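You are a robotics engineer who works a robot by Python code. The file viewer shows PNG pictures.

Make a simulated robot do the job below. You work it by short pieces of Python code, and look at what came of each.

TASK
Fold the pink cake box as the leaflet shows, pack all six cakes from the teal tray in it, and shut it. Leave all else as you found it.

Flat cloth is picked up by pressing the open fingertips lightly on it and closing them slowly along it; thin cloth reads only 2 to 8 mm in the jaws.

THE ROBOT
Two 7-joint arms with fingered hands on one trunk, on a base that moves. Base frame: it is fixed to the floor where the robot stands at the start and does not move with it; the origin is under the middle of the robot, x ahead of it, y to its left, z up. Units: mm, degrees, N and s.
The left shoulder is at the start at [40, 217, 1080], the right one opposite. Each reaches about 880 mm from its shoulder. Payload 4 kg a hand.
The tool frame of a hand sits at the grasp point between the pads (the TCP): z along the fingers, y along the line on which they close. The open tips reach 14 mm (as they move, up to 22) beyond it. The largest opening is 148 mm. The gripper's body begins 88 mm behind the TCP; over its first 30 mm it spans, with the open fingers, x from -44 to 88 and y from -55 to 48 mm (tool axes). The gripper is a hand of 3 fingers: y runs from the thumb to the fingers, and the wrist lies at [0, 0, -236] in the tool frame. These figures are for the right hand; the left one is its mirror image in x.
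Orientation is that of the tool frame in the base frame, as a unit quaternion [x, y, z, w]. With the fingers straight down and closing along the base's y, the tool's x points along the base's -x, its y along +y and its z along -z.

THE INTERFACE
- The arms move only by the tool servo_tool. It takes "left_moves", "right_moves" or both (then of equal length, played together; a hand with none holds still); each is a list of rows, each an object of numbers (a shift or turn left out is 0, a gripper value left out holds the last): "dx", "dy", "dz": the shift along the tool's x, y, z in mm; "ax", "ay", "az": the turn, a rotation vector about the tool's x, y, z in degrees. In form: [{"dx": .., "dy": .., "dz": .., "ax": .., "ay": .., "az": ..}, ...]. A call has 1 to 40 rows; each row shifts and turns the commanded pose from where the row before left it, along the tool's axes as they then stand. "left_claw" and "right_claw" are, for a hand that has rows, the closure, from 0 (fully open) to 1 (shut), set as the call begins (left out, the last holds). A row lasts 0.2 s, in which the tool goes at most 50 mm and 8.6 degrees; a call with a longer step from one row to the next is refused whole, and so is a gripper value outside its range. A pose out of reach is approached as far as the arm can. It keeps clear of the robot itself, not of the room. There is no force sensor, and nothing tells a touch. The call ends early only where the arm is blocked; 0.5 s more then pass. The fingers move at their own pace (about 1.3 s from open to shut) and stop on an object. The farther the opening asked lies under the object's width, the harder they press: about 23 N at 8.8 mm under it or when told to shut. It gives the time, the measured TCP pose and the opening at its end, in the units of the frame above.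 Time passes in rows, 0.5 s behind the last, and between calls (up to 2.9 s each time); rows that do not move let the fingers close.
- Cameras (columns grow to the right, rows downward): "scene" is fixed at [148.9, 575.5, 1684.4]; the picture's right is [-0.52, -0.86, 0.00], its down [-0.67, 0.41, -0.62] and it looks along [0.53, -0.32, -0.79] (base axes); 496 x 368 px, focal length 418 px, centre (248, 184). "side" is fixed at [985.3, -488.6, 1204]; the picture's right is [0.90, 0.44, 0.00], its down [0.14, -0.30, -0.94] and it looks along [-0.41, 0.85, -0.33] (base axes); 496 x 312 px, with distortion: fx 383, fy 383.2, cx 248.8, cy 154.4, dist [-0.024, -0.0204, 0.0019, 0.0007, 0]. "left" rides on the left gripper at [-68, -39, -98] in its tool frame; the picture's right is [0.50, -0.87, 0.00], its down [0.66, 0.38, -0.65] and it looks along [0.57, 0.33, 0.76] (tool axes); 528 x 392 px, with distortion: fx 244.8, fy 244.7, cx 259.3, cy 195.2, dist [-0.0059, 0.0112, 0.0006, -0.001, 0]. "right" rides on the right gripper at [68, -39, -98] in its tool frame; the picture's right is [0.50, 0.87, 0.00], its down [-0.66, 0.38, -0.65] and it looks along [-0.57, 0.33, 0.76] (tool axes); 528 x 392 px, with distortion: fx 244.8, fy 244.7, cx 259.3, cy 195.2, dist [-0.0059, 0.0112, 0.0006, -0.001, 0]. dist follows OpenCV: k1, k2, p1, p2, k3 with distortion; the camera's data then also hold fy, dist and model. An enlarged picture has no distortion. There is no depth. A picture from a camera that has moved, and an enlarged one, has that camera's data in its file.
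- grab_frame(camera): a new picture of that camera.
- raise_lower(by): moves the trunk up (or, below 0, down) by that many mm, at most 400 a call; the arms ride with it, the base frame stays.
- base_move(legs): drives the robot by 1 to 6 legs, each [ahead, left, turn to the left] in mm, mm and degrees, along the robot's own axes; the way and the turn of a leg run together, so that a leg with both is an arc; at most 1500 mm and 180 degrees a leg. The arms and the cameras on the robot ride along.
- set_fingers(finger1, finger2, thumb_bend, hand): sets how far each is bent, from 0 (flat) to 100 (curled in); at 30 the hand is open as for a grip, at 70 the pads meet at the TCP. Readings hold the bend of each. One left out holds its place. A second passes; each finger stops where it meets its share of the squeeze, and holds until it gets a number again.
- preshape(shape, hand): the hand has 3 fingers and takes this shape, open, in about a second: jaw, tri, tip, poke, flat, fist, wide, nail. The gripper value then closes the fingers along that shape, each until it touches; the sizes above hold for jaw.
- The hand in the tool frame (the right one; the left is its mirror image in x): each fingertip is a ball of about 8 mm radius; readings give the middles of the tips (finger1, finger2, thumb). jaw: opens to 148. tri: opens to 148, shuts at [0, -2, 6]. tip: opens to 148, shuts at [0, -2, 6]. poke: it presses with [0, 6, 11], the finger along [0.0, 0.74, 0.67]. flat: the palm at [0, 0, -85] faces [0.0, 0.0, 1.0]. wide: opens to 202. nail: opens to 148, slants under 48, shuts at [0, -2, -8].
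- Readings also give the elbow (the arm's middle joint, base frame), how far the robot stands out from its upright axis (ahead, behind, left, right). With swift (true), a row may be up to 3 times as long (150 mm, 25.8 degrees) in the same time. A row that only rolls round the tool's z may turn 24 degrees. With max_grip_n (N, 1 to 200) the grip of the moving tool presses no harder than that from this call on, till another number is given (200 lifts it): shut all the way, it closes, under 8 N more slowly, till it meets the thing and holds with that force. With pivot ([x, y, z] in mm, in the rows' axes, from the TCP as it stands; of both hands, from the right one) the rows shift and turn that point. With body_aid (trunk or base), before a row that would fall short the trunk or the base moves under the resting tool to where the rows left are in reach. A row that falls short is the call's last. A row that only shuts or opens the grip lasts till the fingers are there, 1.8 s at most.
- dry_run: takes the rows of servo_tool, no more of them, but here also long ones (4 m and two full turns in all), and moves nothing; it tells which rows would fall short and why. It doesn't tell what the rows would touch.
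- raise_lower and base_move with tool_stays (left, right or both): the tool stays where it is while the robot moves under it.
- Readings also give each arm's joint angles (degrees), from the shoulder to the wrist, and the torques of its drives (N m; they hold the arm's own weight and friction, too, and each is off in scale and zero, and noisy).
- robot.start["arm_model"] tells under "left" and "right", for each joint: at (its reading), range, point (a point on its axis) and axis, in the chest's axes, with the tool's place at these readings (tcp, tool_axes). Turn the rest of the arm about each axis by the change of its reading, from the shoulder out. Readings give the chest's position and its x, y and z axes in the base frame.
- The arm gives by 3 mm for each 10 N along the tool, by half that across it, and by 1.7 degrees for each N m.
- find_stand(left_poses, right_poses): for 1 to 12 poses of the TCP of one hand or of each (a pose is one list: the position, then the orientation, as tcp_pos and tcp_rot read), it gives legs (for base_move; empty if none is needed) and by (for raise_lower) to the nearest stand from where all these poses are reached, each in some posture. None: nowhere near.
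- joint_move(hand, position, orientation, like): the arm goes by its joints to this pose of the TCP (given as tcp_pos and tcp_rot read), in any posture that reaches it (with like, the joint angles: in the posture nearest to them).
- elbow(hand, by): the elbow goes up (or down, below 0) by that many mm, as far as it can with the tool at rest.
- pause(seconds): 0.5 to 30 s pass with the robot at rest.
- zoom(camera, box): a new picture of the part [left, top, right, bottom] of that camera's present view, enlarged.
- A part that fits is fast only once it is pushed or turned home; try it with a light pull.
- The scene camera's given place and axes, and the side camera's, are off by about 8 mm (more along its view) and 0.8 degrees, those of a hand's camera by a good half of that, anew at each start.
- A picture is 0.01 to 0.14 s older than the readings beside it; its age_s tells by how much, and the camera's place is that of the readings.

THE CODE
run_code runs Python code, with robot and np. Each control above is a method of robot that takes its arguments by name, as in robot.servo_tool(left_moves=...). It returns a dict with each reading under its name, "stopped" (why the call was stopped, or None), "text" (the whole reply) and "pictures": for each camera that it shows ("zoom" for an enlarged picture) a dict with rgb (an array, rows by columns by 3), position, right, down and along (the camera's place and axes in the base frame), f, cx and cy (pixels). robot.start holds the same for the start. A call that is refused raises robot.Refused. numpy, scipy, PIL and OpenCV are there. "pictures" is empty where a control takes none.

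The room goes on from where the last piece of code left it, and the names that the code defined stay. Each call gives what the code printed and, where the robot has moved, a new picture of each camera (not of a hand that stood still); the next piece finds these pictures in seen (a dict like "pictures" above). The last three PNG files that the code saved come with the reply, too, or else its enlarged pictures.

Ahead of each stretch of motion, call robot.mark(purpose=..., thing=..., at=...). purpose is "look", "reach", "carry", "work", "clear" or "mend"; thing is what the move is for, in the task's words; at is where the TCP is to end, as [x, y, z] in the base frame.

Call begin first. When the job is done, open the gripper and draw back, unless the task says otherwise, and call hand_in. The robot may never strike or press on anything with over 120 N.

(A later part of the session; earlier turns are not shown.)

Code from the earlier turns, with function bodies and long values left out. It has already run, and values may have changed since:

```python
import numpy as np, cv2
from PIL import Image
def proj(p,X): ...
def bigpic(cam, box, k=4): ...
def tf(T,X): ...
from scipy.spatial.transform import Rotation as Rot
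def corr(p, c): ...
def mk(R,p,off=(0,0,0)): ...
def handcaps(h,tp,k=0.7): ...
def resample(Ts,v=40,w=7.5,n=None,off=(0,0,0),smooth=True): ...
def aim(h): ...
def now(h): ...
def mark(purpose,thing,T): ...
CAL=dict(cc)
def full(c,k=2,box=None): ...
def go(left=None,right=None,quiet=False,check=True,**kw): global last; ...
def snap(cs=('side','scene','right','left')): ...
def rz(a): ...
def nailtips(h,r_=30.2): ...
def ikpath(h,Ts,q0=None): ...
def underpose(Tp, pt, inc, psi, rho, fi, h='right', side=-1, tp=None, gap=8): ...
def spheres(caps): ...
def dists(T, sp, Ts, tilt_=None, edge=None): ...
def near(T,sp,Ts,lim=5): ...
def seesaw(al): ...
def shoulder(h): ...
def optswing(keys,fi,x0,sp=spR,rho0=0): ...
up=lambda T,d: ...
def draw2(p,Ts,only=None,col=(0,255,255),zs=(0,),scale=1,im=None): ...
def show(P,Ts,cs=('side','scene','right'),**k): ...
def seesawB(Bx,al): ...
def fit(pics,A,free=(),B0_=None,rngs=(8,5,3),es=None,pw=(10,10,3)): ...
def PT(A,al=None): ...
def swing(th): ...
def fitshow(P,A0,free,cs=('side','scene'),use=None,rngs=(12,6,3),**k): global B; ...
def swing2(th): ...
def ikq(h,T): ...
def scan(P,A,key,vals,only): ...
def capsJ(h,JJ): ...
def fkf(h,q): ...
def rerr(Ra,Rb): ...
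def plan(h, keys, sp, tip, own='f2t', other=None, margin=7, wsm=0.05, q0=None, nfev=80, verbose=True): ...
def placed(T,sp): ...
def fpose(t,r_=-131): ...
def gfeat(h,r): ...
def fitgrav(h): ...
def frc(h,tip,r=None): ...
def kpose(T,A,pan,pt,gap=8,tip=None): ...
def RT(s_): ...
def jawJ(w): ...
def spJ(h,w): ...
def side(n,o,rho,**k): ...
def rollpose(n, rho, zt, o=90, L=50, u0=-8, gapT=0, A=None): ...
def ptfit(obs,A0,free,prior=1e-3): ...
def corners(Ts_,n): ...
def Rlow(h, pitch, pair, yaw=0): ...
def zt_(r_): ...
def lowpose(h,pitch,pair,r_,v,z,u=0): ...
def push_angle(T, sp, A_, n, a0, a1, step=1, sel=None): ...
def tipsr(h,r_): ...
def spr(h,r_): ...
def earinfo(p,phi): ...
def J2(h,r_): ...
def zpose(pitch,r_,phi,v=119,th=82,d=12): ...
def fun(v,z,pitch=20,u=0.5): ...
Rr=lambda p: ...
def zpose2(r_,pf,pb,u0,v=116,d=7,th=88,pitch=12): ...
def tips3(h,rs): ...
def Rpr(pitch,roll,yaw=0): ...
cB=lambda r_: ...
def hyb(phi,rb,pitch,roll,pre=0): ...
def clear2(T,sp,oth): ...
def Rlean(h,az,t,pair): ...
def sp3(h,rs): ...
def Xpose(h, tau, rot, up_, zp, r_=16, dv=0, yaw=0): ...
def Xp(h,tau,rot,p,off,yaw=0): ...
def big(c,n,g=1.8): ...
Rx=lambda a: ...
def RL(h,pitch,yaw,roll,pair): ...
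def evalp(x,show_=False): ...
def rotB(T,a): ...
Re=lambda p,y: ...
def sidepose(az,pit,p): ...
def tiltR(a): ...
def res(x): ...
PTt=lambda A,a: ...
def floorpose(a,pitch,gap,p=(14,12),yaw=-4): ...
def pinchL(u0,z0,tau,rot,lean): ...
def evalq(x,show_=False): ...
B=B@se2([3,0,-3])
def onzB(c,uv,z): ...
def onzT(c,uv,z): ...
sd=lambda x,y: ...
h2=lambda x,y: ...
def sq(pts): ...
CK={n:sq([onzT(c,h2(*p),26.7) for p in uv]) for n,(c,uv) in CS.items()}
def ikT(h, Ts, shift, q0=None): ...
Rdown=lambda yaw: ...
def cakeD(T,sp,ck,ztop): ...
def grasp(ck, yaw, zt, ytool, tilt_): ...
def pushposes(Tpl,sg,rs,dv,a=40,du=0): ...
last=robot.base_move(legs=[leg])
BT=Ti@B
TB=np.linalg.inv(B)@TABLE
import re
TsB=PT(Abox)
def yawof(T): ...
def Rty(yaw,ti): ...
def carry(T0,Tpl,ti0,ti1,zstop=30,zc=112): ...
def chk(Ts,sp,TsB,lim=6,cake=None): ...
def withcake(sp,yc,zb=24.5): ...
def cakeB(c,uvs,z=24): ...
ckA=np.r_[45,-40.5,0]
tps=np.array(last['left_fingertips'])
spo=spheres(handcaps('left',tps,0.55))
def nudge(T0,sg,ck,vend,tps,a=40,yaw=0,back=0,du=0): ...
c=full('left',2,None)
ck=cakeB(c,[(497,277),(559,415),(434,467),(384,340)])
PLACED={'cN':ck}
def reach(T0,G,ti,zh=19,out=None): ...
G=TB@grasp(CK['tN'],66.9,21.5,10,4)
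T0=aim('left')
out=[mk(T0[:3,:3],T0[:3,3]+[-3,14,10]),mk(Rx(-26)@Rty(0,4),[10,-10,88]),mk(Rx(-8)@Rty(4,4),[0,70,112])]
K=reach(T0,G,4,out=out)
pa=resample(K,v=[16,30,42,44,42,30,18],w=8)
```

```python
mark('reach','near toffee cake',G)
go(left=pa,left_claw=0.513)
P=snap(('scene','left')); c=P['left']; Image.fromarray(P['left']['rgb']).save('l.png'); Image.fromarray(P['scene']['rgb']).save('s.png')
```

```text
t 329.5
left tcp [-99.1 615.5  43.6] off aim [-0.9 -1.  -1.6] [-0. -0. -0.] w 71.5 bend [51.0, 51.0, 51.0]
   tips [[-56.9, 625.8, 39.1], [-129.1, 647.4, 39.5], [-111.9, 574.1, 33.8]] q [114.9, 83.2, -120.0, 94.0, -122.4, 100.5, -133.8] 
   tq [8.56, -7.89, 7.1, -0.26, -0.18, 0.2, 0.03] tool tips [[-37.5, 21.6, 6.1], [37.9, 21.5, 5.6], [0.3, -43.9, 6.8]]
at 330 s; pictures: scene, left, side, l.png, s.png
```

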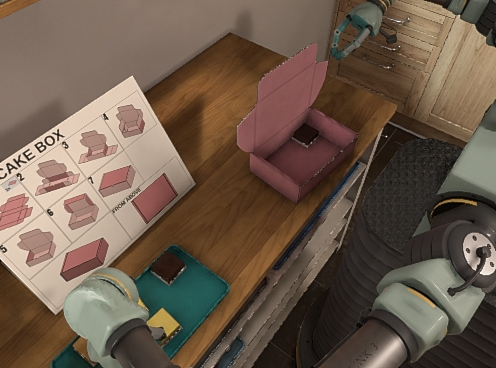

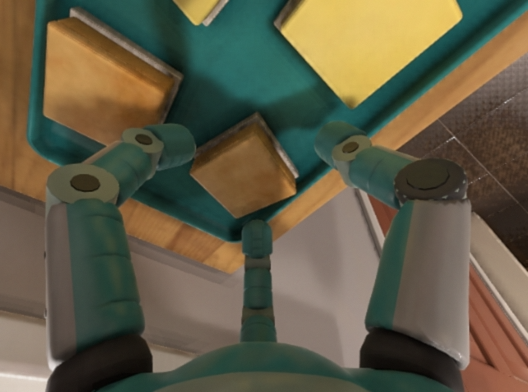

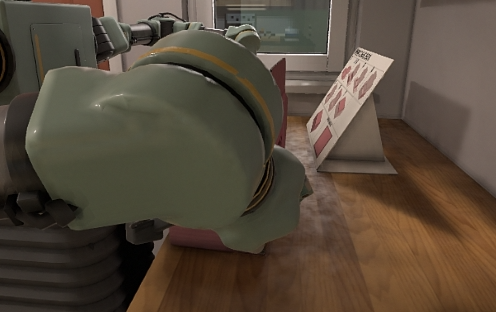

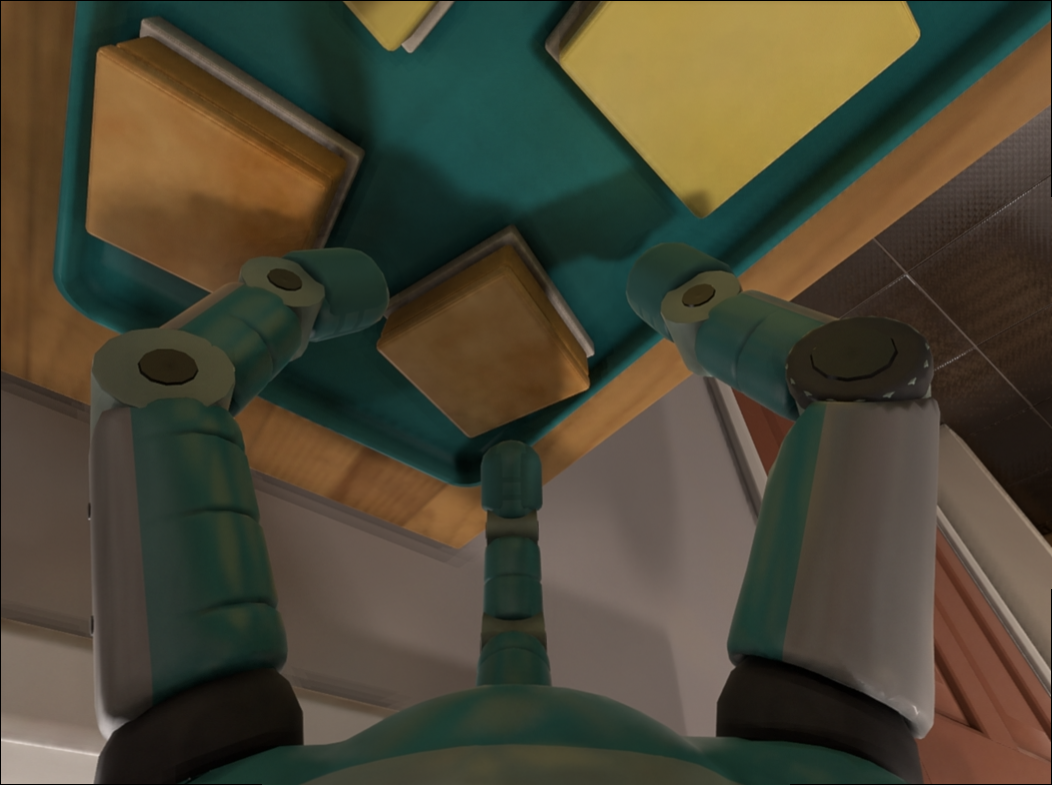

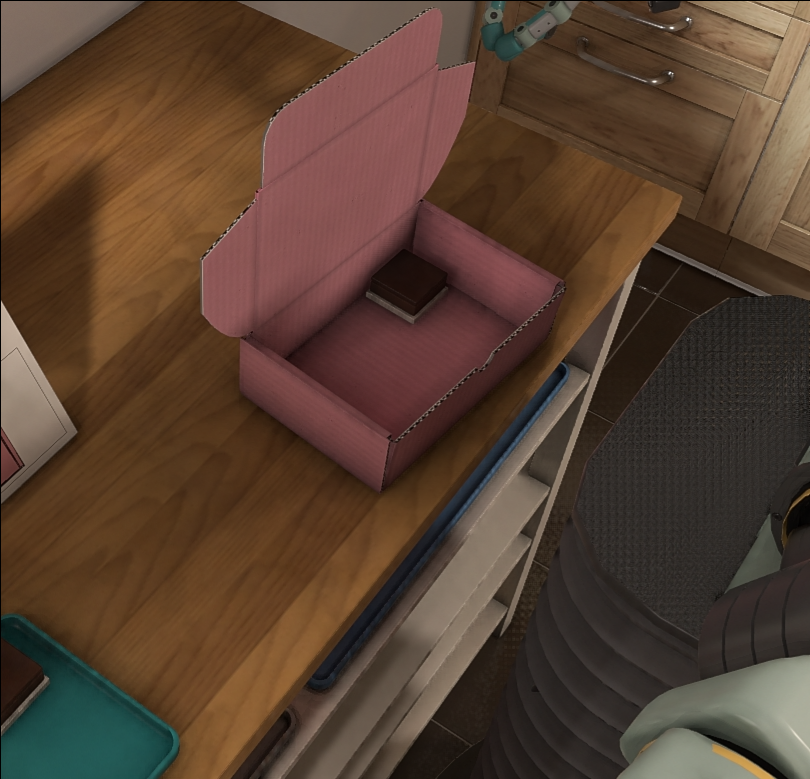

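```python
def cake3(c,L,Bm,R,z=26.7):
    p=[onzB(c,uv,z) for uv in (L,Bm,R)]; return sq([p[0]+p[2]-p[1],p[2],p[1],p[0]])
def intool(ck,T,z=21.5): return tf(np.linalg.inv(T),np.r_[ck[:2],z]).round(1)
ck=cake3(c,(376,346),(469,440),(591,389)); print(ck.round(1),(TB@np.r_[CK['tN'][:2],0,1])[:2].round(1),intool(ck,up(now('left'),[0,0,-17.5])),yawof(G))
print(cakeB(c,[(507,268),(591,389),(469,440),(376,346)],26.7).round(1))
print('yN',tf(BT,onzB(c,(703,219),26.7)).round(1),tf(BT,onzB(c,(922,37),26.7)).round(1))
```

```text
[-101.5  630.6  -15.4   49.3] [-95.2 626.5] [ 6.7 13.4  5.6] 73.24031269059482
[-101.3  630.7  -15.    49.3]
yN [-95.4 553.6  26.7] [-99.6 506.1  26.7]
at 330 s; pictures: none, as the robot has not moved
```

```python
def pick(name,ck,yt,ti,bias=(0.8,1.0),zt=21.3,claw=0.86):
    yaw=yawof(aim('left')); yaw+= (ck[2]-yaw+45)%90-45
    off=now('left')[:3,3]-aim('left')[:3,3]; off[2]=0
    G=grasp(ck,yaw,zt,yt,ti)@mk(np.eye(3),[bias[0],bias[1],0]); G=up(G,-off*.6); G[2,3]=grasp(ck,yaw,zt,yt,ti)[2,3]
    d=aim('left')[2,3]-G[2,3]
    mark('reach',name,G)
    go(left=resample([aim('left'),up(G,[0,0,min(d,15.5)]),G],v=[8,13]),quiet=True)
    mark('carry',name,G)
    go(left=[G,G],left_claw=claw,max_grip_n=5)
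    c=full('left',2,None); Image.fromarray(c['rgb']).save('l.png'); return c
c=pick('near toffee cake',ck,10,4)
```

```text
t 332.0
left tcp [-106.9  622.7   25.8] off aim [-2.7  0.2 -0.2] [-0.1  0.2 -0. ] w 46.7 bend [56.0, 56.0, 60.0]
   tips [[-73.1, 629.1, 20.9], [-132.4, 646.1, 21.6], [-113.6, 599.4, 19.2]] q [112.4, 84.0, -120.3, 93.6, -121.6, 97.2, -131.8] 
   tq [8.0, -7.06, 6.92, -0.5, -0.08, 0.08, 0.0] tool tips [[-30.9, 14.8, 5.9], [30.8, 15.5, 5.4], [0.2, -24.6, 5.0]]
at 332 s; pictures: scene, left, side, l.png
```

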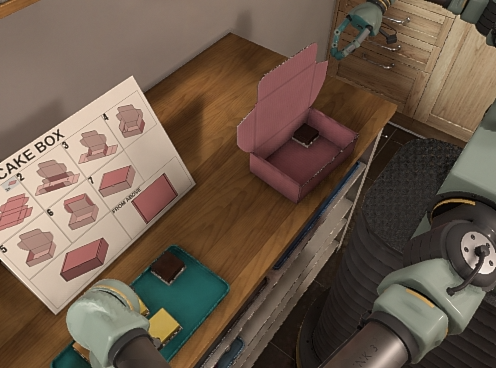

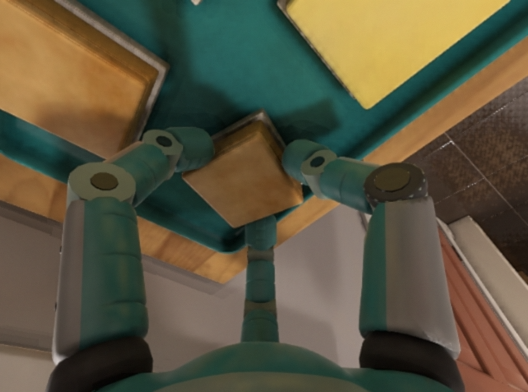

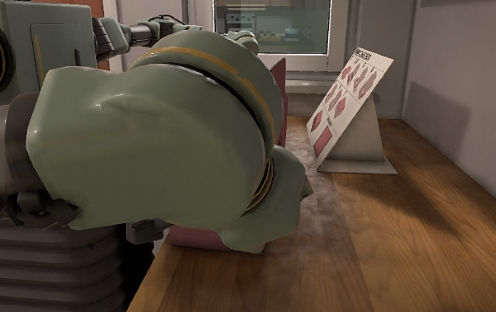

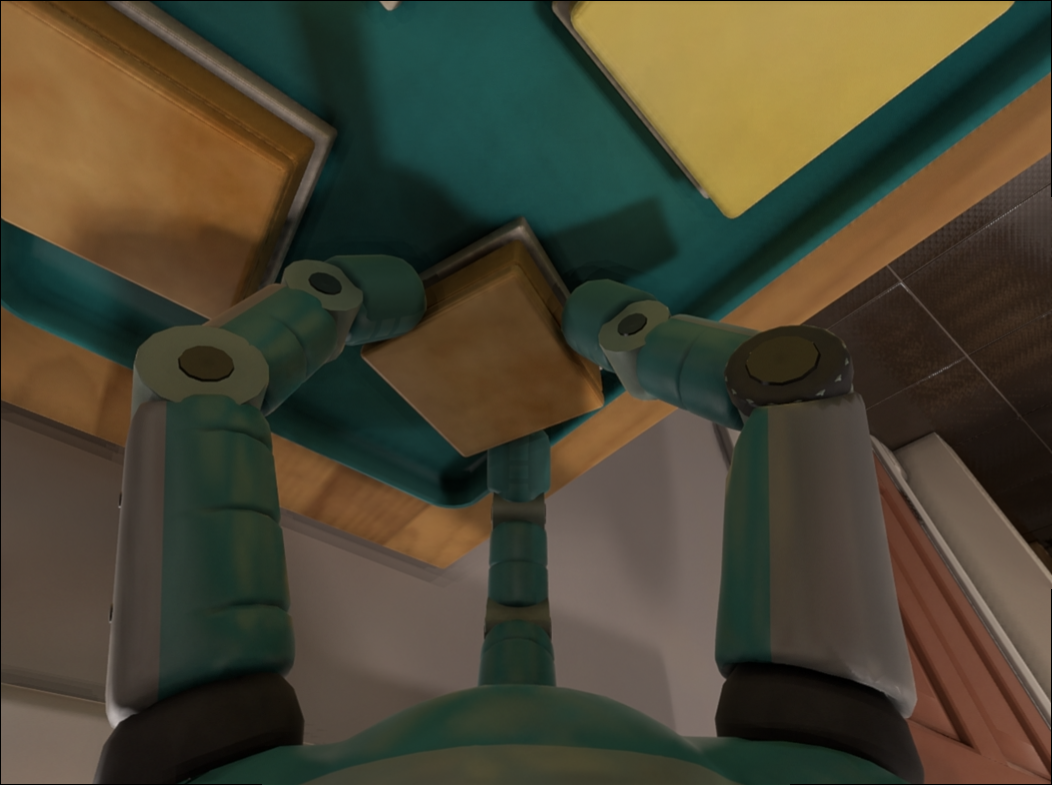

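```python
spg=spheres(handcaps('left',np.array(last['left_fingertips']),0.55))
Tpl=grasp(np.r_[44,42,0],0,19.0,7.5,6)
path=carry(aim('left'),up(Tpl,[1.5,2.5,0]),4,6)
ch=chk(path,withcake(spg,7.5),TsB,6); print(ch, near(Tpl,spg,TsB,6)); print(np.array([T[:3,3] for T in path[-8:]]).round(0).tolist())
pa,tp_=nudge(Tpl,1,np.r_[44.5,42,0],74,tps,42); print(chk(pa,spo,TsB,4)); print(ikpath('left',path[::4]+[Tpl]+pa[::3]+[pa[-1]]))
print(np.linalg.norm(tf(pa[-1],[0,0,-236])-shoulder('left')))
```

```text
{('cake', 'table'): 3.3, ('cake', 'back'): 2.9, ('f0p', 'lid'): 4.3, ('f1p', 'lid'): 4.0, ('f0m', 'lid'): 5.3, ('f1m', 'lid'): 5.0} {('f0p', 'back'): 2.8, ('f0m', 'back'): 3.8, ('f1p', 'back'): 2.6, ('f1m', 'back'): 3.6, ('f0p', 'lid'): 2.7, ('f0m', 'lid'): 3.7, ('f1p', 'lid'): 2.4, ('f1m', 'lid'): 3.4, ('f1p', 'sL'): 5.6, ('f1p', 'iL'): 5.6}
[[-24.0, 205.0, 114.0], [-15.0, 164.0, 114.0], [-6.0, 121.0, 114.0], [4.0, 83.0, 113.0], [17.0, 58.0, 109.0], [30.0, 44.0, 88.0], [33.0, 44.0, 71.0], [34.0, 44.0, 53.0]]
{('f0p', 'back'): 1.5, ('f0m', 'back'): 1.9, ('f1p', 'back'): 1.6, ('f1m', 'back'): 2.1, ('f0p', 'lid'): 0.9, ('f0m', 'lid'): 1.9, ('f1p', 'lid'): 1.1, ('f1m', 'lid'): 2.1, ('f1p', 'sL'): 3.3, ('f1p', 'iL'): 3.3, ('cam', 'sR'): 0.0, ('cam', 'iR'): 0.0}
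[[ 112.   83. -120.   92. -121.   96. -132.    0.]
 [ 120.   82. -118.  100. -125.  109. -140.    0.]
 [ 116.   68. -113.  119. -118.  104. -130.    0.]
 [ 110.   45. -104.  123. -114.   98. -124.    0.]
 [ 106.   19. -100.  110. -112.   96. -125.    0.]
 [  99.   12. -103.  101. -116.   92. -125.    0.]
 [  96.   11. -104.  100. -119.   90. -124.    0.]
 [  96.   11. -104.  100. -119.   90. -124.    0.]
 [ 103.   -5. -114.   90. -117.  104. -129.    0.]
 [ 105.  -21. -125.   76. -117.  119. -141.    0.]
 [ 106.  -17. -125.   81. -118.  118. -139.    0.]
 [ 106.  -16. -125.   83. -118.  118. -138.    0.]]
523.8044761762976
at 332 s; pictures: none, as the robot has not moved
```

```python
mark('carry','near toffee cake',Tpl)
go(left=path)
c=full('left',2,None); Image.fromarray(np.clip(c['rgb']*1.4,0,255).astype(np.uint8)).save('l.png')
```

```text
t 337.3
left tcp [36.1 42.7 53.7] off aim [ 1.6 -1.8  0.7] [-0.1 -0.  -0.1] w 46.2 bend [55.0, 56.0, 60.0]
   tips [[52.5, 11.8, 49.3], [52.1, 73.5, 49.9], [12.2, 42.9, 46.2]] q [102.3, 11.9, -105.5, 102.0, -112.9, 88.1, -123.1] 
   tq [16.12, 1.16, 6.97, -1.29, -0.28, -0.03, -0.02] tool tips [[-30.9, 15.9, 6.2], [30.8, 15.5, 5.4], [0.2, -24.6, 5.0]]
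at 337 s; pictures: scene, left, side, l.png
```

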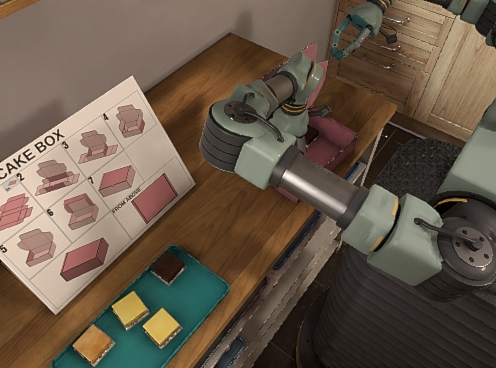

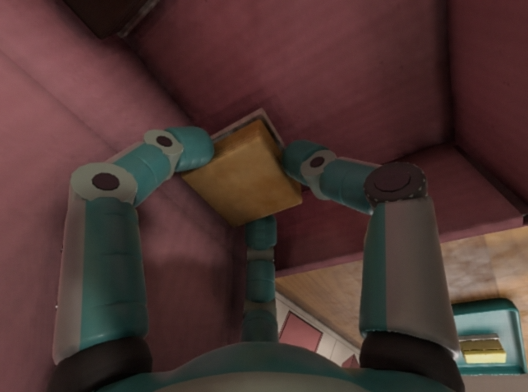

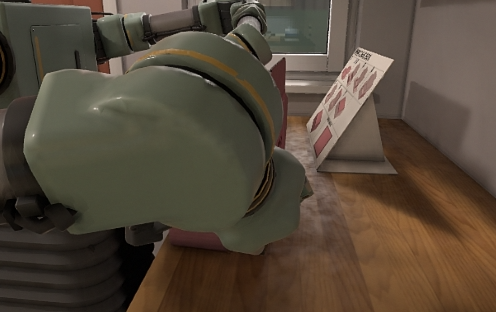

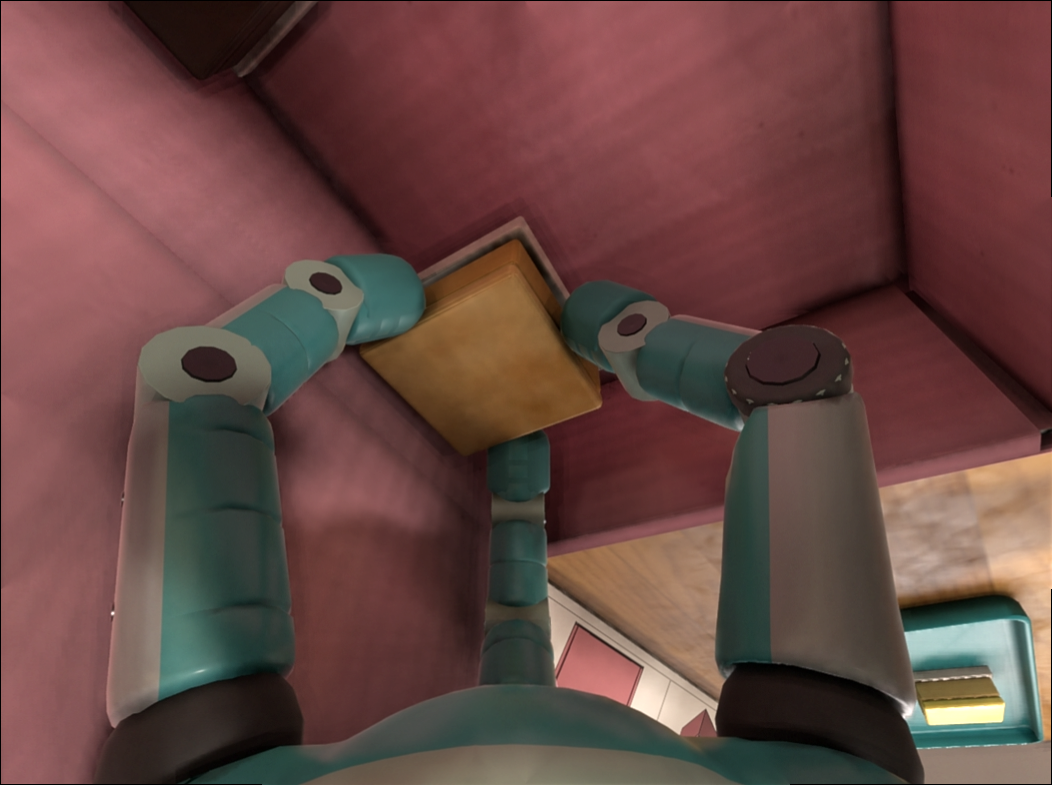

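```python
Tp=up(Tpl,[0,1,-0.3])
go(left=resample([aim('left'),up(Tp,[0,0,8]),Tp],v=[16,8]))
go(left=[Tp,Tp],left_claw=0.54)
c=full('left',2,None); Image.fromarray(np.clip(c['rgb']*1.4,0,255).astype(np.uint8)).save('l.png')
tps=np.array(last['left_fingertips']); spo=spheres(handcaps('left',tps,0.55))
```

```text
t 338.4
left tcp [35.2 42.3 25.3] off aim [-0.8 -0.7  2.6] [ 0.  -0.1 -0.1] w 46.9 bend [56.0, 56.0, 60.0]
   tips [[51.6, 11.4, 20.8], [51.2, 73.1, 21.6], [10.6, 42.9, 18.8]] q [99.4, 11.2, -107.2, 101.6, -115.3, 85.9, -121.3] 
   tq [16.51, 0.09, 6.37, -1.17, -0.17, -0.05, 0.06] tool tips [[-30.9, 15.9, 6.2], [30.8, 15.5, 5.4], [0.5, -25.1, 3.9]]
t 339.5
left tcp [35.  42.2 25. ] off aim [-1.  -0.8  2.3] [ 0.  -0.1 -0.1] w 68.4 bend [51.0, 52.0, 52.0]
   tips [[57.6, 5.2, 21.0], [55.7, 79.4, 20.5], [-5.1, 41.9, 15.1]] q [99.3, 11.2, -107.2, 101.6, -115.3, 85.9, -121.2] 
   tq [16.75, 0.81, 6.8, -1.05, -0.19, 0.04, -0.03] tool tips [[-36.9, 22.1, 6.4], [37.3, 20.0, 6.7], [-0.3, -40.9, 5.6]]
at 340 s; pictures: scene, left, side, l.png
```

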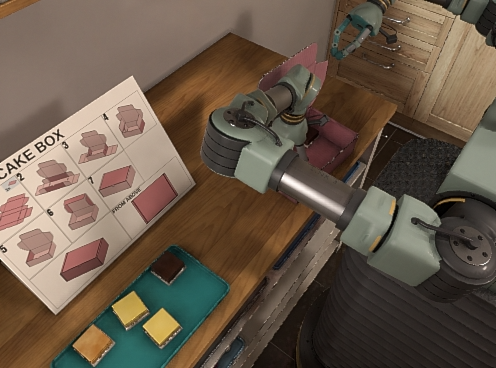

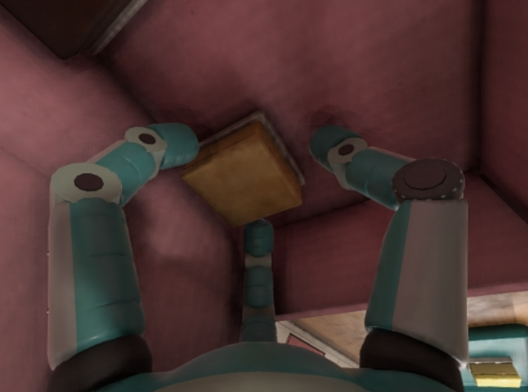

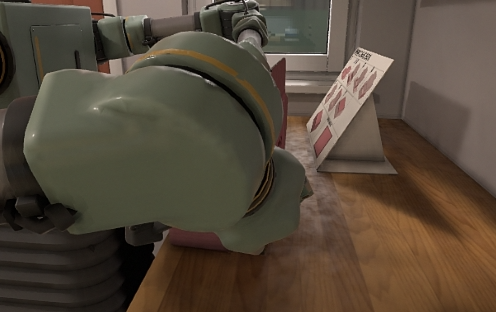

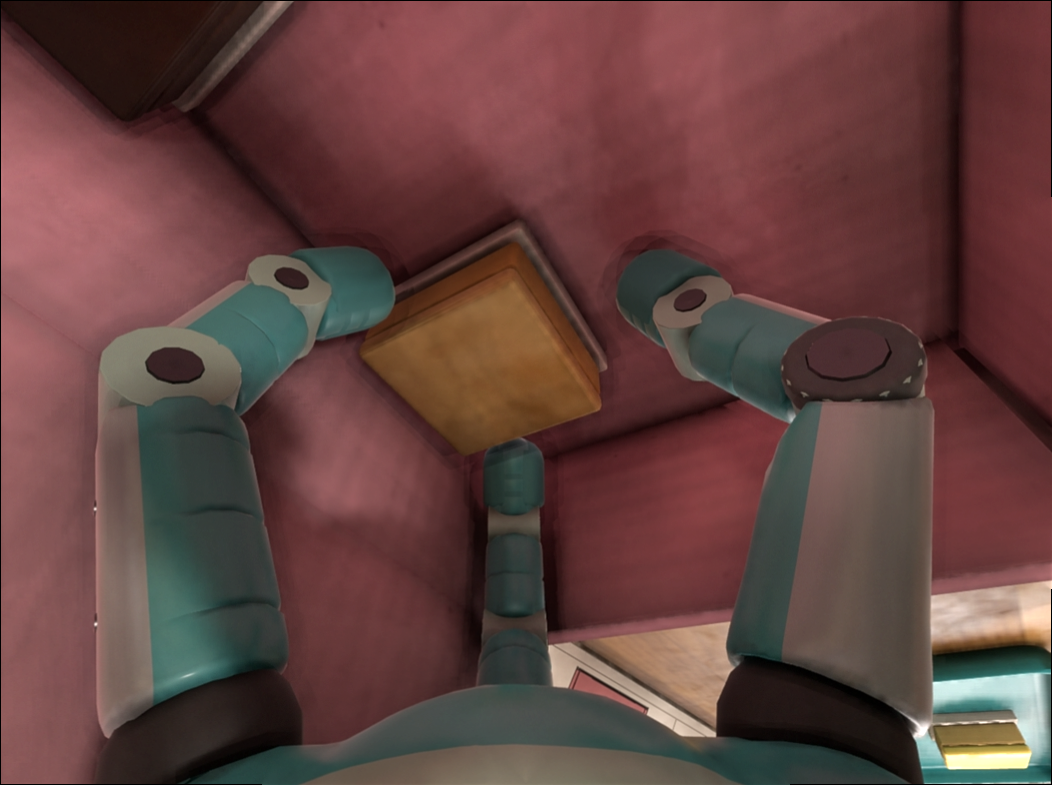

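```python
ck=cake3(c,(358,352),(462,457),(603,408),24.5); print(ck.round(1))
def nudge(T0,sg,ck,vend,tps,a=42,a1=28,yaw=0,back=0,du=0,z=17.5):
    i=0 if sg>0 else 1; tp_=tps[i]; Rf=lambda a,f:rz(yaw*f)@Rot.from_euler('y',-back*f,degrees=True).as_matrix()@Rx(sg*a)@T0[:3,:3]
    p1=np.array([ck[0]+du,ck[1]-sg*34.5,z]); p2=np.array([ck[0]+du,vend-sg*32.5,z-.5])
    return resample([T0,mk(Rf(a1,.8),p1,tp_),mk(Rf(a-3,1),p1+.6*(p2-p1),tp_),mk(Rf(a,1),p2,tp_)],v=[10,9,8],w=8,off=tp_),tp_
ckA=np.r_[43.6,42,0]
pa,tp_=nudge(now('left'),1,ckA,74,tps,41,28); print(len(pa),chk(pa,spo,TsB,6),[cakeD(T,spo,np.r_[ckA[0],max(ckA[1],tf(T,tp_)[1]+32.5),0],24.5) for T in pa],[cakeD(T,spo,PLACED['cN'],24.5) for T in pa])
```

```text
[43.2 40.9  0.1 49.7]
9 {('f0p', 'back'): 3.2, ('f0m', 'back'): 3.2, ('f0t', 'back'): 5.3, ('f1p', 'back'): 3.2, ('f1m', 'back'): 3.3, ('f1t', 'back'): 5.5, ('f0p', 'lid'): 2.2, ('f0m', 'lid'): 3.2, ('f1p', 'lid'): 2.3, ('f1m', 'lid'): 3.3, ('f1p', 'sL'): 4.1, ('f1m', 'sL'): 5.1, ('f1p', 'iL'): 4.1, ('f1m', 'iL'): 5.1, ('f1t', 'sL'): 3.4, ('f1t', 'iL'): 3.3} [(4.3, 'f1t'), (4.4, 'f0t'), (3.9, 'f0t'), (3.1, 'f0t'), (1.6, 'f0t'), (0.3, 'f0t'), (0.2, 'f0t'), (0.2, 'f0t'), (0.2, 'f0t')] [(35.5, 'f0m'), (33.2, 'f0m'), (30.3, 'f0m'), (26.6, 'f0m'), (23.2, 'f0m'), (25.0, 'f0p'), (28.9, 'f0p'), (33.6, 'f0p'), (38.7, 'f0p')]
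at 340 s; pictures: none, as the robot has not moved
```

```python
pa,tp_=nudge(aim('left'),1,ckA+[1.2,1.5,0],76,tps,41,28,z=17)
mark('work','near toffee cake',pa[-1])
go(left=pa)
c=full('left',2,None); Image.fromarray(np.clip(c['rgb']*1.5,0,255).astype(np.uint8)).save('l.png')
Image.fromarray(snap(('scene',))['scene']['rgb']).save('s.png')
```

```text
t 341.6
left tcp [20.8 68.1 44.9] off aim [-1.4 -0.6  1.1] [-0.   0.1 -0.1] w 68.7 bend [52.0, 52.0, 51.0]
   tips [[43.3, 42.8, 17.6], [43.1, 98.2, 66.1], [-20.2, 73.7, 37.9]] q [107.3, -14.8, -124.9, 86.7, -115.7, 114.5, -134.7] 
   tq [15.95, 2.5, 4.51, -2.4, -0.22, 0.53, -0.12] tool tips [[-36.9, 22.1, 6.4], [36.7, 21.7, 6.1], [-0.4, -41.7, 4.6]]
at 342 s; pictures: scene, left, side, l.png, s.png
```

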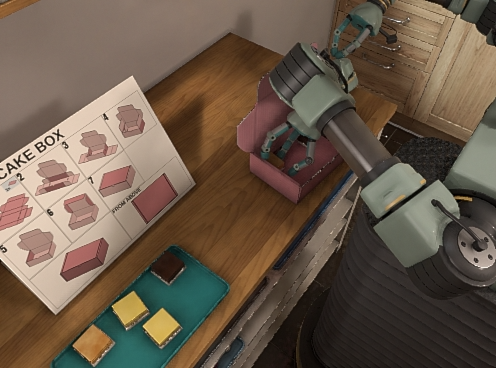

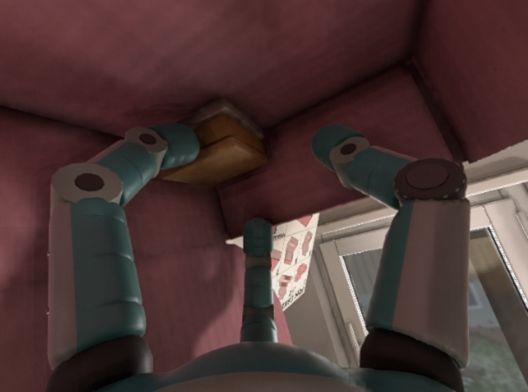

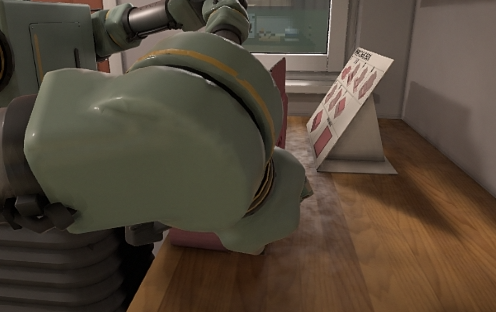

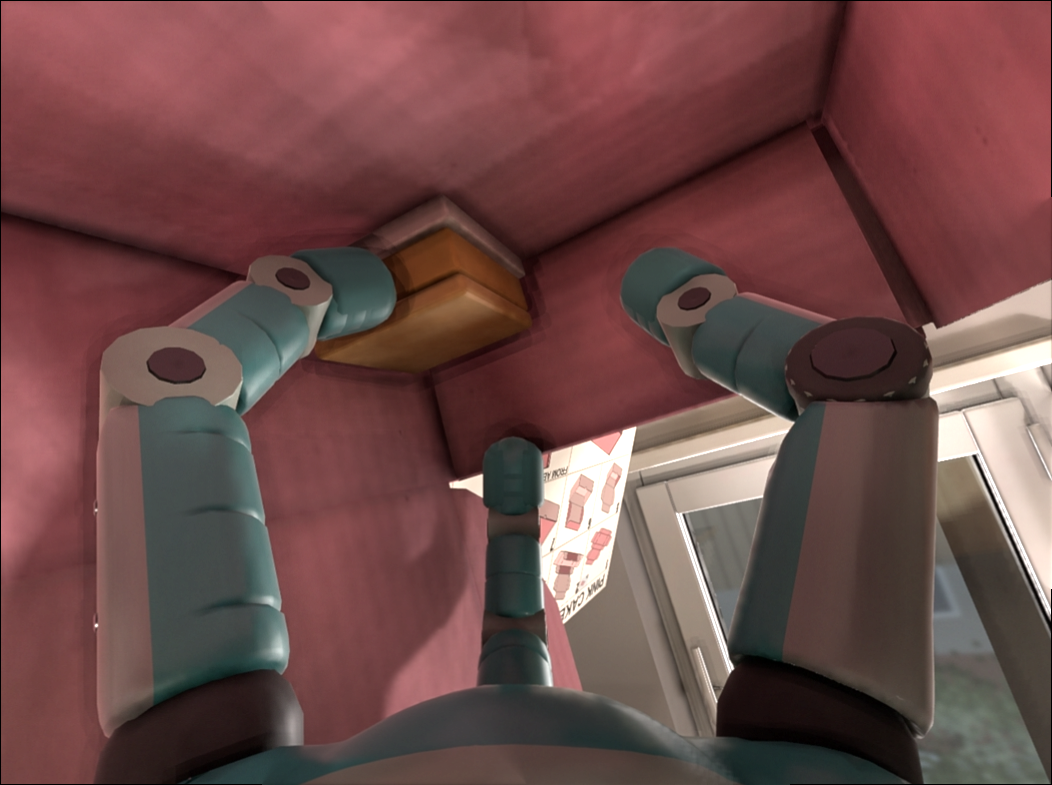

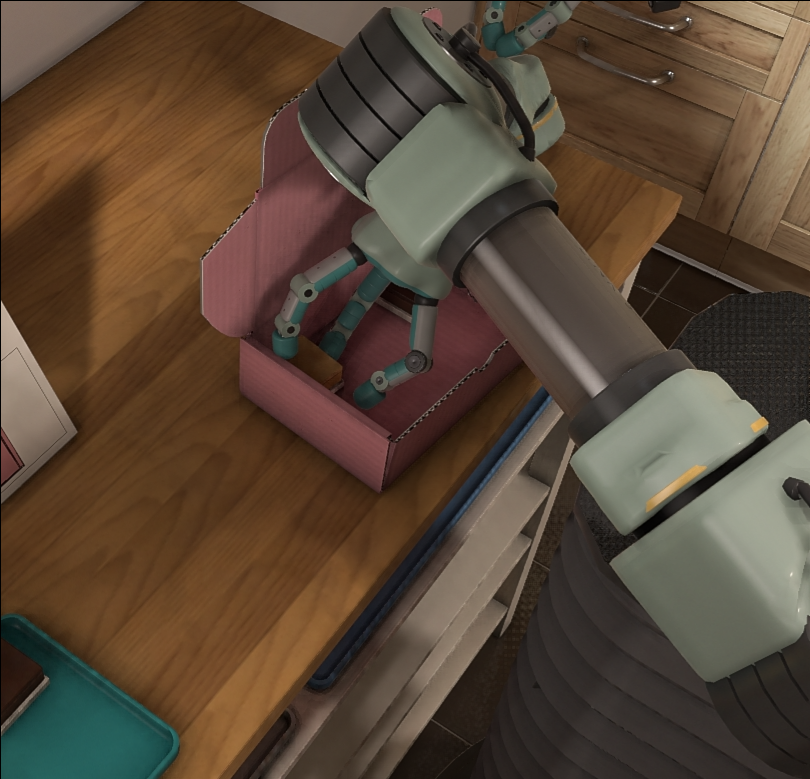

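```python
print(onzB(c,(445,196),0).round(1),onzB(c,(524,268),0).round(1),onzB(c,(531,326),24.5).round(1),onzB(c,(317,360),24.5).round(1),onzB(c,(463,290),24.5).round(1))
PLACED['tN']=np.r_[44,74.5,0]
CK['yF'][:2]=[1.5,538.5]; CK['yN'][:2]=[-73,527.5]; CK['tF'][:2]=[5.5,626.5]; CK['cF'][:2]=[8,425]
G=TB@grasp(CK['yF'],78.3,21.5,10,4)
T0=aim('left')
out=[mk(Rx(-5)@T0[:3,:3],T0[:3,3]+[-3,-6,14]),mk(Rx(22)@Rty(0,4),[10,68,94]),mk(Rx(8)@Rty(8,4),[-2,118,114])]
K=reach(T0,G,4,out=out); pa=resample(K,v=[16,26,36,42,42,30,18],w=8)
print(len(pa),np.array([T[:3,3] for T in pa]).round(0).tolist()); print(chk(pa,spr('left',44),TsB,10)); print(ikpath('left',pa[::3]+[G]))
print([ (n,cakeD(BT@G,spr('left',44),CK[n],26.7)) for n in ('cF','yN','yF','tF')], [cakeD(T,spo,PLACED['tN'],24.5) for T in pa[:4]])
X=tf(BT@G,spr('left',44)[0]); print('max u',(X[:,0]+spr('left',44)[1]).max())
```

```text
[15.2 49.4  0. ] [ 21.5 108.4   0. ] [21.3 97.2 24.5] [65.9 47.2 24.5] [17.4 49.2 24.5]
19 [[22.0, 69.0, 44.0], [19.0, 63.0, 58.0], [14.0, 65.0, 80.0], [9.0, 70.0, 97.0], [2.0, 94.0, 110.0], [-3.0, 124.0, 114.0], [-7.0, 155.0, 113.0], [-10.0, 189.0, 112.0], [-11.0, 225.0, 111.0], [-12.0, 267.0, 109.0], [-13.0, 311.0, 105.0], [-13.0, 355.0, 101.0], [-13.0, 398.0, 97.0], [-14.0, 435.0, 93.0], [-13.0, 472.0, 88.0], [-12.0, 509.0, 83.0], [-12.0, 535.0, 76.0], [-12.0, 542.0, 65.0], [-12.0, 543.0, 45.0]]
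{('f0t', 'base'): 8.0, ('f1t', 'eBL'): 5.5, ('f1t', 'oL'): 7.1, ('f1t', 'sL'): 0.7, ('f1t', 'iL'): 0.6}
[[ 107.  -15. -125.   86. -116.  114. -136.    0.]
 [ 110.    3. -110.   99. -112.  108. -130.    0.]
 [ 108.   27. -103.  115. -113.  101. -116.    0.]
 [ 108.   46. -104.  117. -115.  101. -108.    0.]
 [ 109.   60. -109.  109. -118.  104. -108.    0.]
 [ 109.   67. -111.   95. -119.  104. -113.    0.]
 [ 103.   68. -111.   89. -118.   98. -111.    0.]
 [ 101.   67. -111.   89. -118.   95. -110.    0.]]
[('cF', (15.6, 'f2m')), ('yN', (6.5, 'f1t')), ('yF', (5.6, 'f1t')), ('tF', (35.6, 'f1m'))] [(-1.3, 'f0t'), (9.4, 'f0t'), (29.4, 'f0t'), (48.9, 'f0t')]
max u 79.07879274879998
at 342 s; pictures: none, as the robot has not moved
```

```python
mark('reach','far lemon cake',G)
go(left=pa,left_claw=0.513)
P=snap(('scene','left')); c=P['left']; Image.fromarray(P['left']['rgb']).save('l.png'); Image.fromarray(P['scene']['rgb']).save('s.png')
```

```text
t 346.1
left tcp [-14.4 542.7  47.3] off aim [-2.9 -0.4  2.1] [-0.1  0.   0.2] w 72.0 bend [51.0, 51.0, 50.0]
   tips [[25.6, 561.0, 43.7], [-49.5, 568.2, 42.8], [-18.1, 499.6, 38.6]] q [106.7, 68.3, -112.9, 90.8, -118.7, 99.9, -111.0] 
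   tq [11.08, -4.88, 7.25, -0.87, 0.03, -0.03, 0.0] tool tips [[-38.2, 21.5, 5.1], [37.2, 21.8, 6.0], [-0.2, -43.8, 5.7]]
at 346 s; pictures: scene, left, side, l.png, s.png
```

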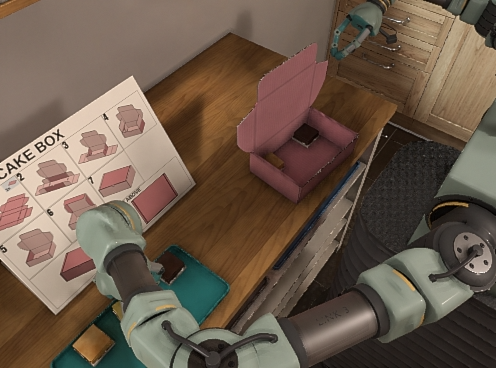

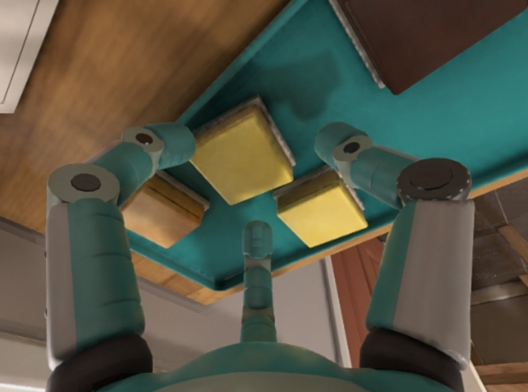

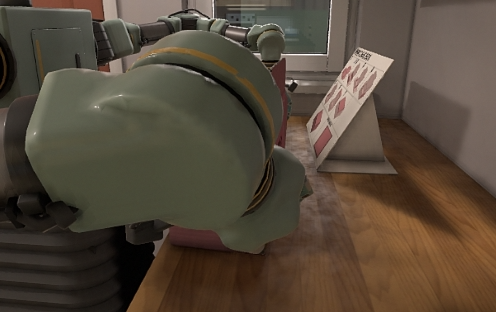

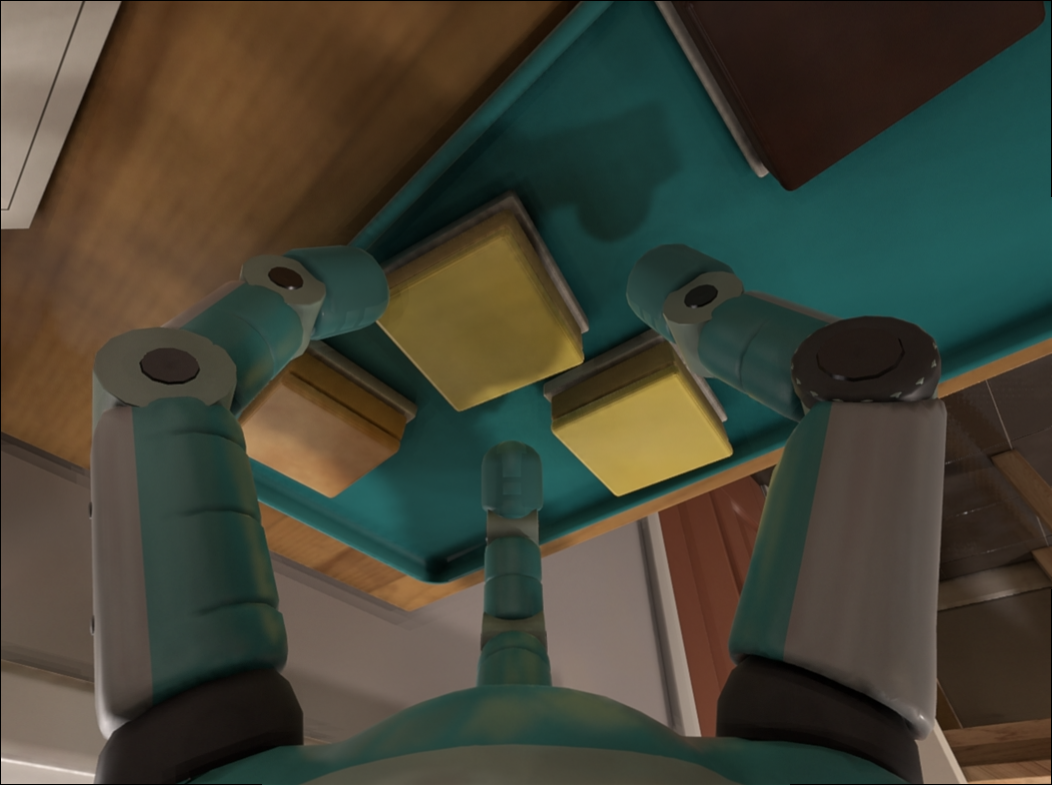

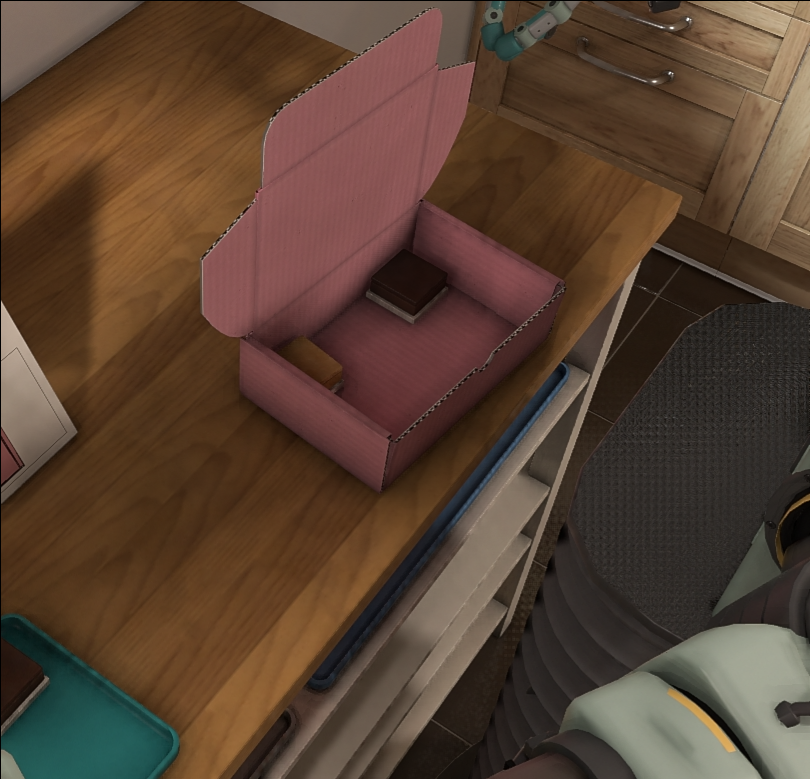

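```python
ck=cake3(c,(376,322),(459,412),(585,361)); print(ck.round(1),intool(ck,up(now('left'),[0,0,-21])),yawof(G))
kyN=cake3(c,(550,429),(618,498),(734,455)); print('yN',kyN.round(1),tf(BT,np.r_[kyN[:2],0]).round(1))
print('cF',tf(BT,onzB(c,(789,193),26.7)).round(1),tf(BT,onzB(c,(1048,22),26.7)).round(1))
print('tF',tf(BT,onzB(c,(331,498),26.7)).round(1),tf(BT,onzB(c,(400,451),26.7)).round(1))
cs=P['scene']; print(cakeB(cs,[(408,250),(447,272),(411,299),(371,277)],24.5).round(1), onzB(cs,(301,336),24.5).round(1), onzB(cs,(343,366),24.5).round(1))
```

```text
[-13.3 554.   -5.5  46.1] [-0.1 10.9  5.6] 84.64031269059481
yN [-82.3 534.    1.1  49.8] [-71.9 527.1   0. ]
cF [-17.2 452.4  26.7] [-17.2 403.9  26.7]
tF [-18.3 650.1  26.7] [-17.6 601.1  26.7]
[-3032.2    81.5   -37.1   158.9] [-2825.6   466.5    24.5] [-2695.5   378.3    24.5]
at 346 s; pictures: none, as the robot has not moved
```

```python
c=pick('far lemon cake',ck+[0,0.5,0,0],10,4,bias=(0.5,0.5))
```

```text
t 348.4
left tcp [-16.6 543.2  26.9] off aim [-3.5 -1.7  0.9] [ 0.  -0.1  0.2] w 43.2 bend [55.0, 57.0, 61.0]
   tips [[17.7, 555.5, 21.9], [-43.6, 560.3, 22.0], [-17.9, 520.5, 20.2]] q [103.9, 68.5, -112.6, 90.8, -118.4, 96.8, -109.5] 
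   tq [11.67, -3.44, 6.88, -0.67, 0.01, 0.09, 0.01] tool tips [[-33.0, 15.0, 6.1], [28.5, 14.1, 5.9], [-0.7, -23.2, 5.1]]
at 348 s; pictures: scene, left, side, l.png
```

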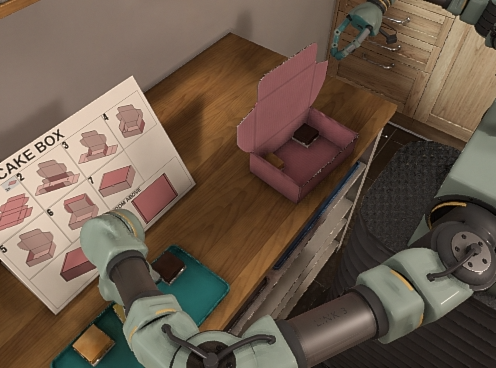

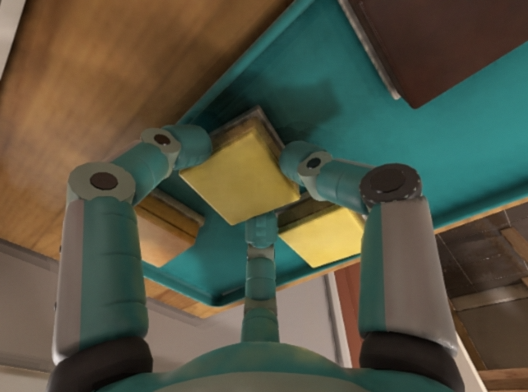

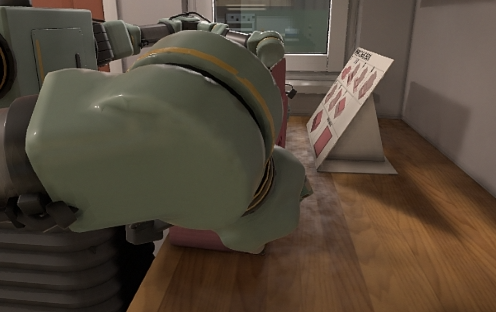

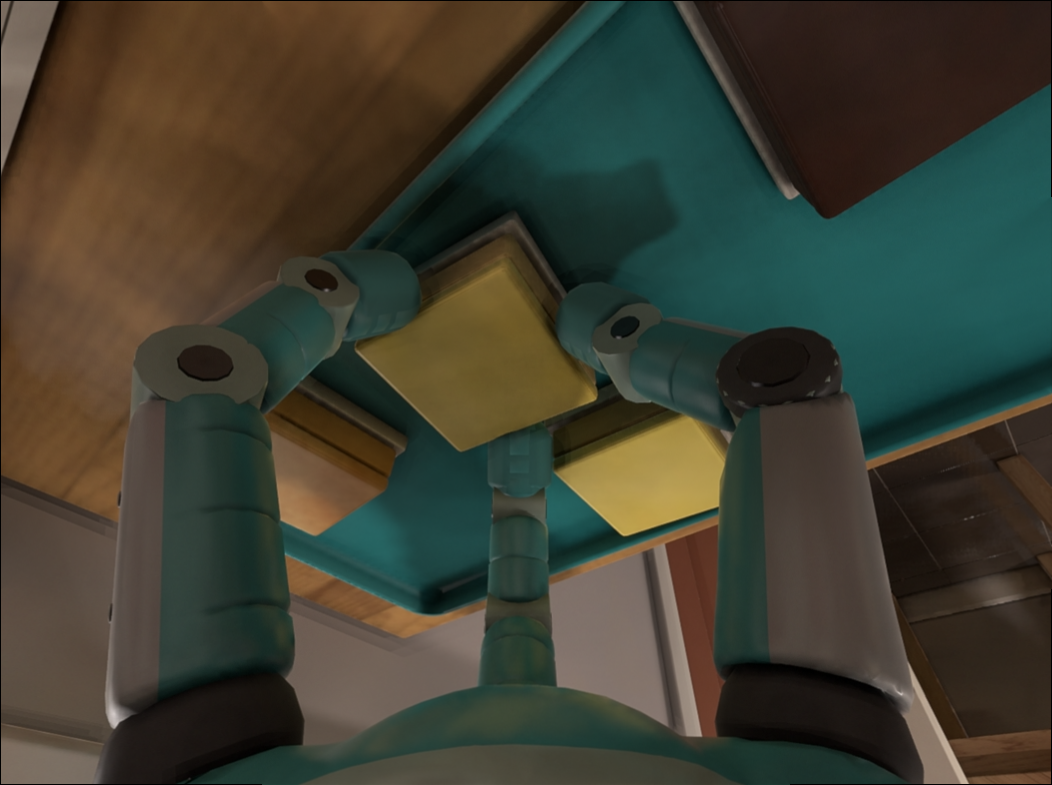

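```python
print({k:v for k,v in cs.items() if k!='rgb'}, cs['rgb'].shape)
print(proj(cs,tf(B,np.array([[47,-73,24.5],[44,74,24.5]]))))
```

```text
{'position': array([  -94.62,  1244.62, -1608.84]), 'right': array([ 0.45, -0.89, -0.07]), 'down': array([0.7 , 0.3 , 0.65]), 'along': array([-0.56, -0.34,  0.76]), 'f': np.float64(1253.7), 'cx': np.float64(234.1373514160351), 'cy': np.float64(431.9689110490626), 'cam': 'scene'} (779, 810, 3)
[[1121.23 1679.17]
 [1034.1  1706.34]]
at 348 s; pictures: none, as the robot has not moved
```

```python
raw=corr(bigpic('scene',[170,40,440,300],3),CAL['scene']); print('raw',np.round(raw['position'],2),np.round(raw['along'],4))
def walk(o,nm,d=0):
    if isinstance(o,dict):
        if o.get('cam')=='scene' and 'position' in o: print(nm,np.round(o['position'],2),np.round(o['along'],4)); return
        if d<2:
            for k,v in list(o.items())[:20]: walk(v,nm+'/'+str(k),d+1)
for k,v in list(globals().items()):
    if not k.startswith('_') and k not in('LOG','last','seen'): walk(v,k)
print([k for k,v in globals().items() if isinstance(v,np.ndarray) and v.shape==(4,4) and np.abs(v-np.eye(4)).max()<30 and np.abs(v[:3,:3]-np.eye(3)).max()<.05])
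import linecache
src=[ (k,''.join(v[2])) for k,v in linecache.cache.items() if len(v)>2 and isinstance(v[2],list)]
for k,s in src:
    for l in s.split('\n'):
        if re.search(r'(^|[ ;,(])G\s*(=|,\w+=)',l) and 'site-packages' not in k and '/lib/' not in k: print(k,l[:220])
```

```text
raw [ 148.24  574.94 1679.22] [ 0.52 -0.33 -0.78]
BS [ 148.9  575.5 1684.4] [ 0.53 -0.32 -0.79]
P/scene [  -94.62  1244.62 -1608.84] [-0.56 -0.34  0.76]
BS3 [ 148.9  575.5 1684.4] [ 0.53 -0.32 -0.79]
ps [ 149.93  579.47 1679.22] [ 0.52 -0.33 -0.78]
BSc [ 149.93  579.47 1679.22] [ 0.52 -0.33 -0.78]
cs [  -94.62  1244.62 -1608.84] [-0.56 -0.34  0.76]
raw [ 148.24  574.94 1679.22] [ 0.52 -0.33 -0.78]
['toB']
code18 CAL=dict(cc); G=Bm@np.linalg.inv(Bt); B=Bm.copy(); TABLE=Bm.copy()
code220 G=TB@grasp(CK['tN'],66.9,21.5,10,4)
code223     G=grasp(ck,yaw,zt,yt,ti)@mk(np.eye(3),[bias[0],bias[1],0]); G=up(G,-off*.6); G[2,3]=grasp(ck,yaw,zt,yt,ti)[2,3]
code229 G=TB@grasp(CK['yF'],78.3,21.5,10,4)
at 348 s; pictures: 2758_zoom.png, 2759_zoom.png, 2760_zoom.png
```

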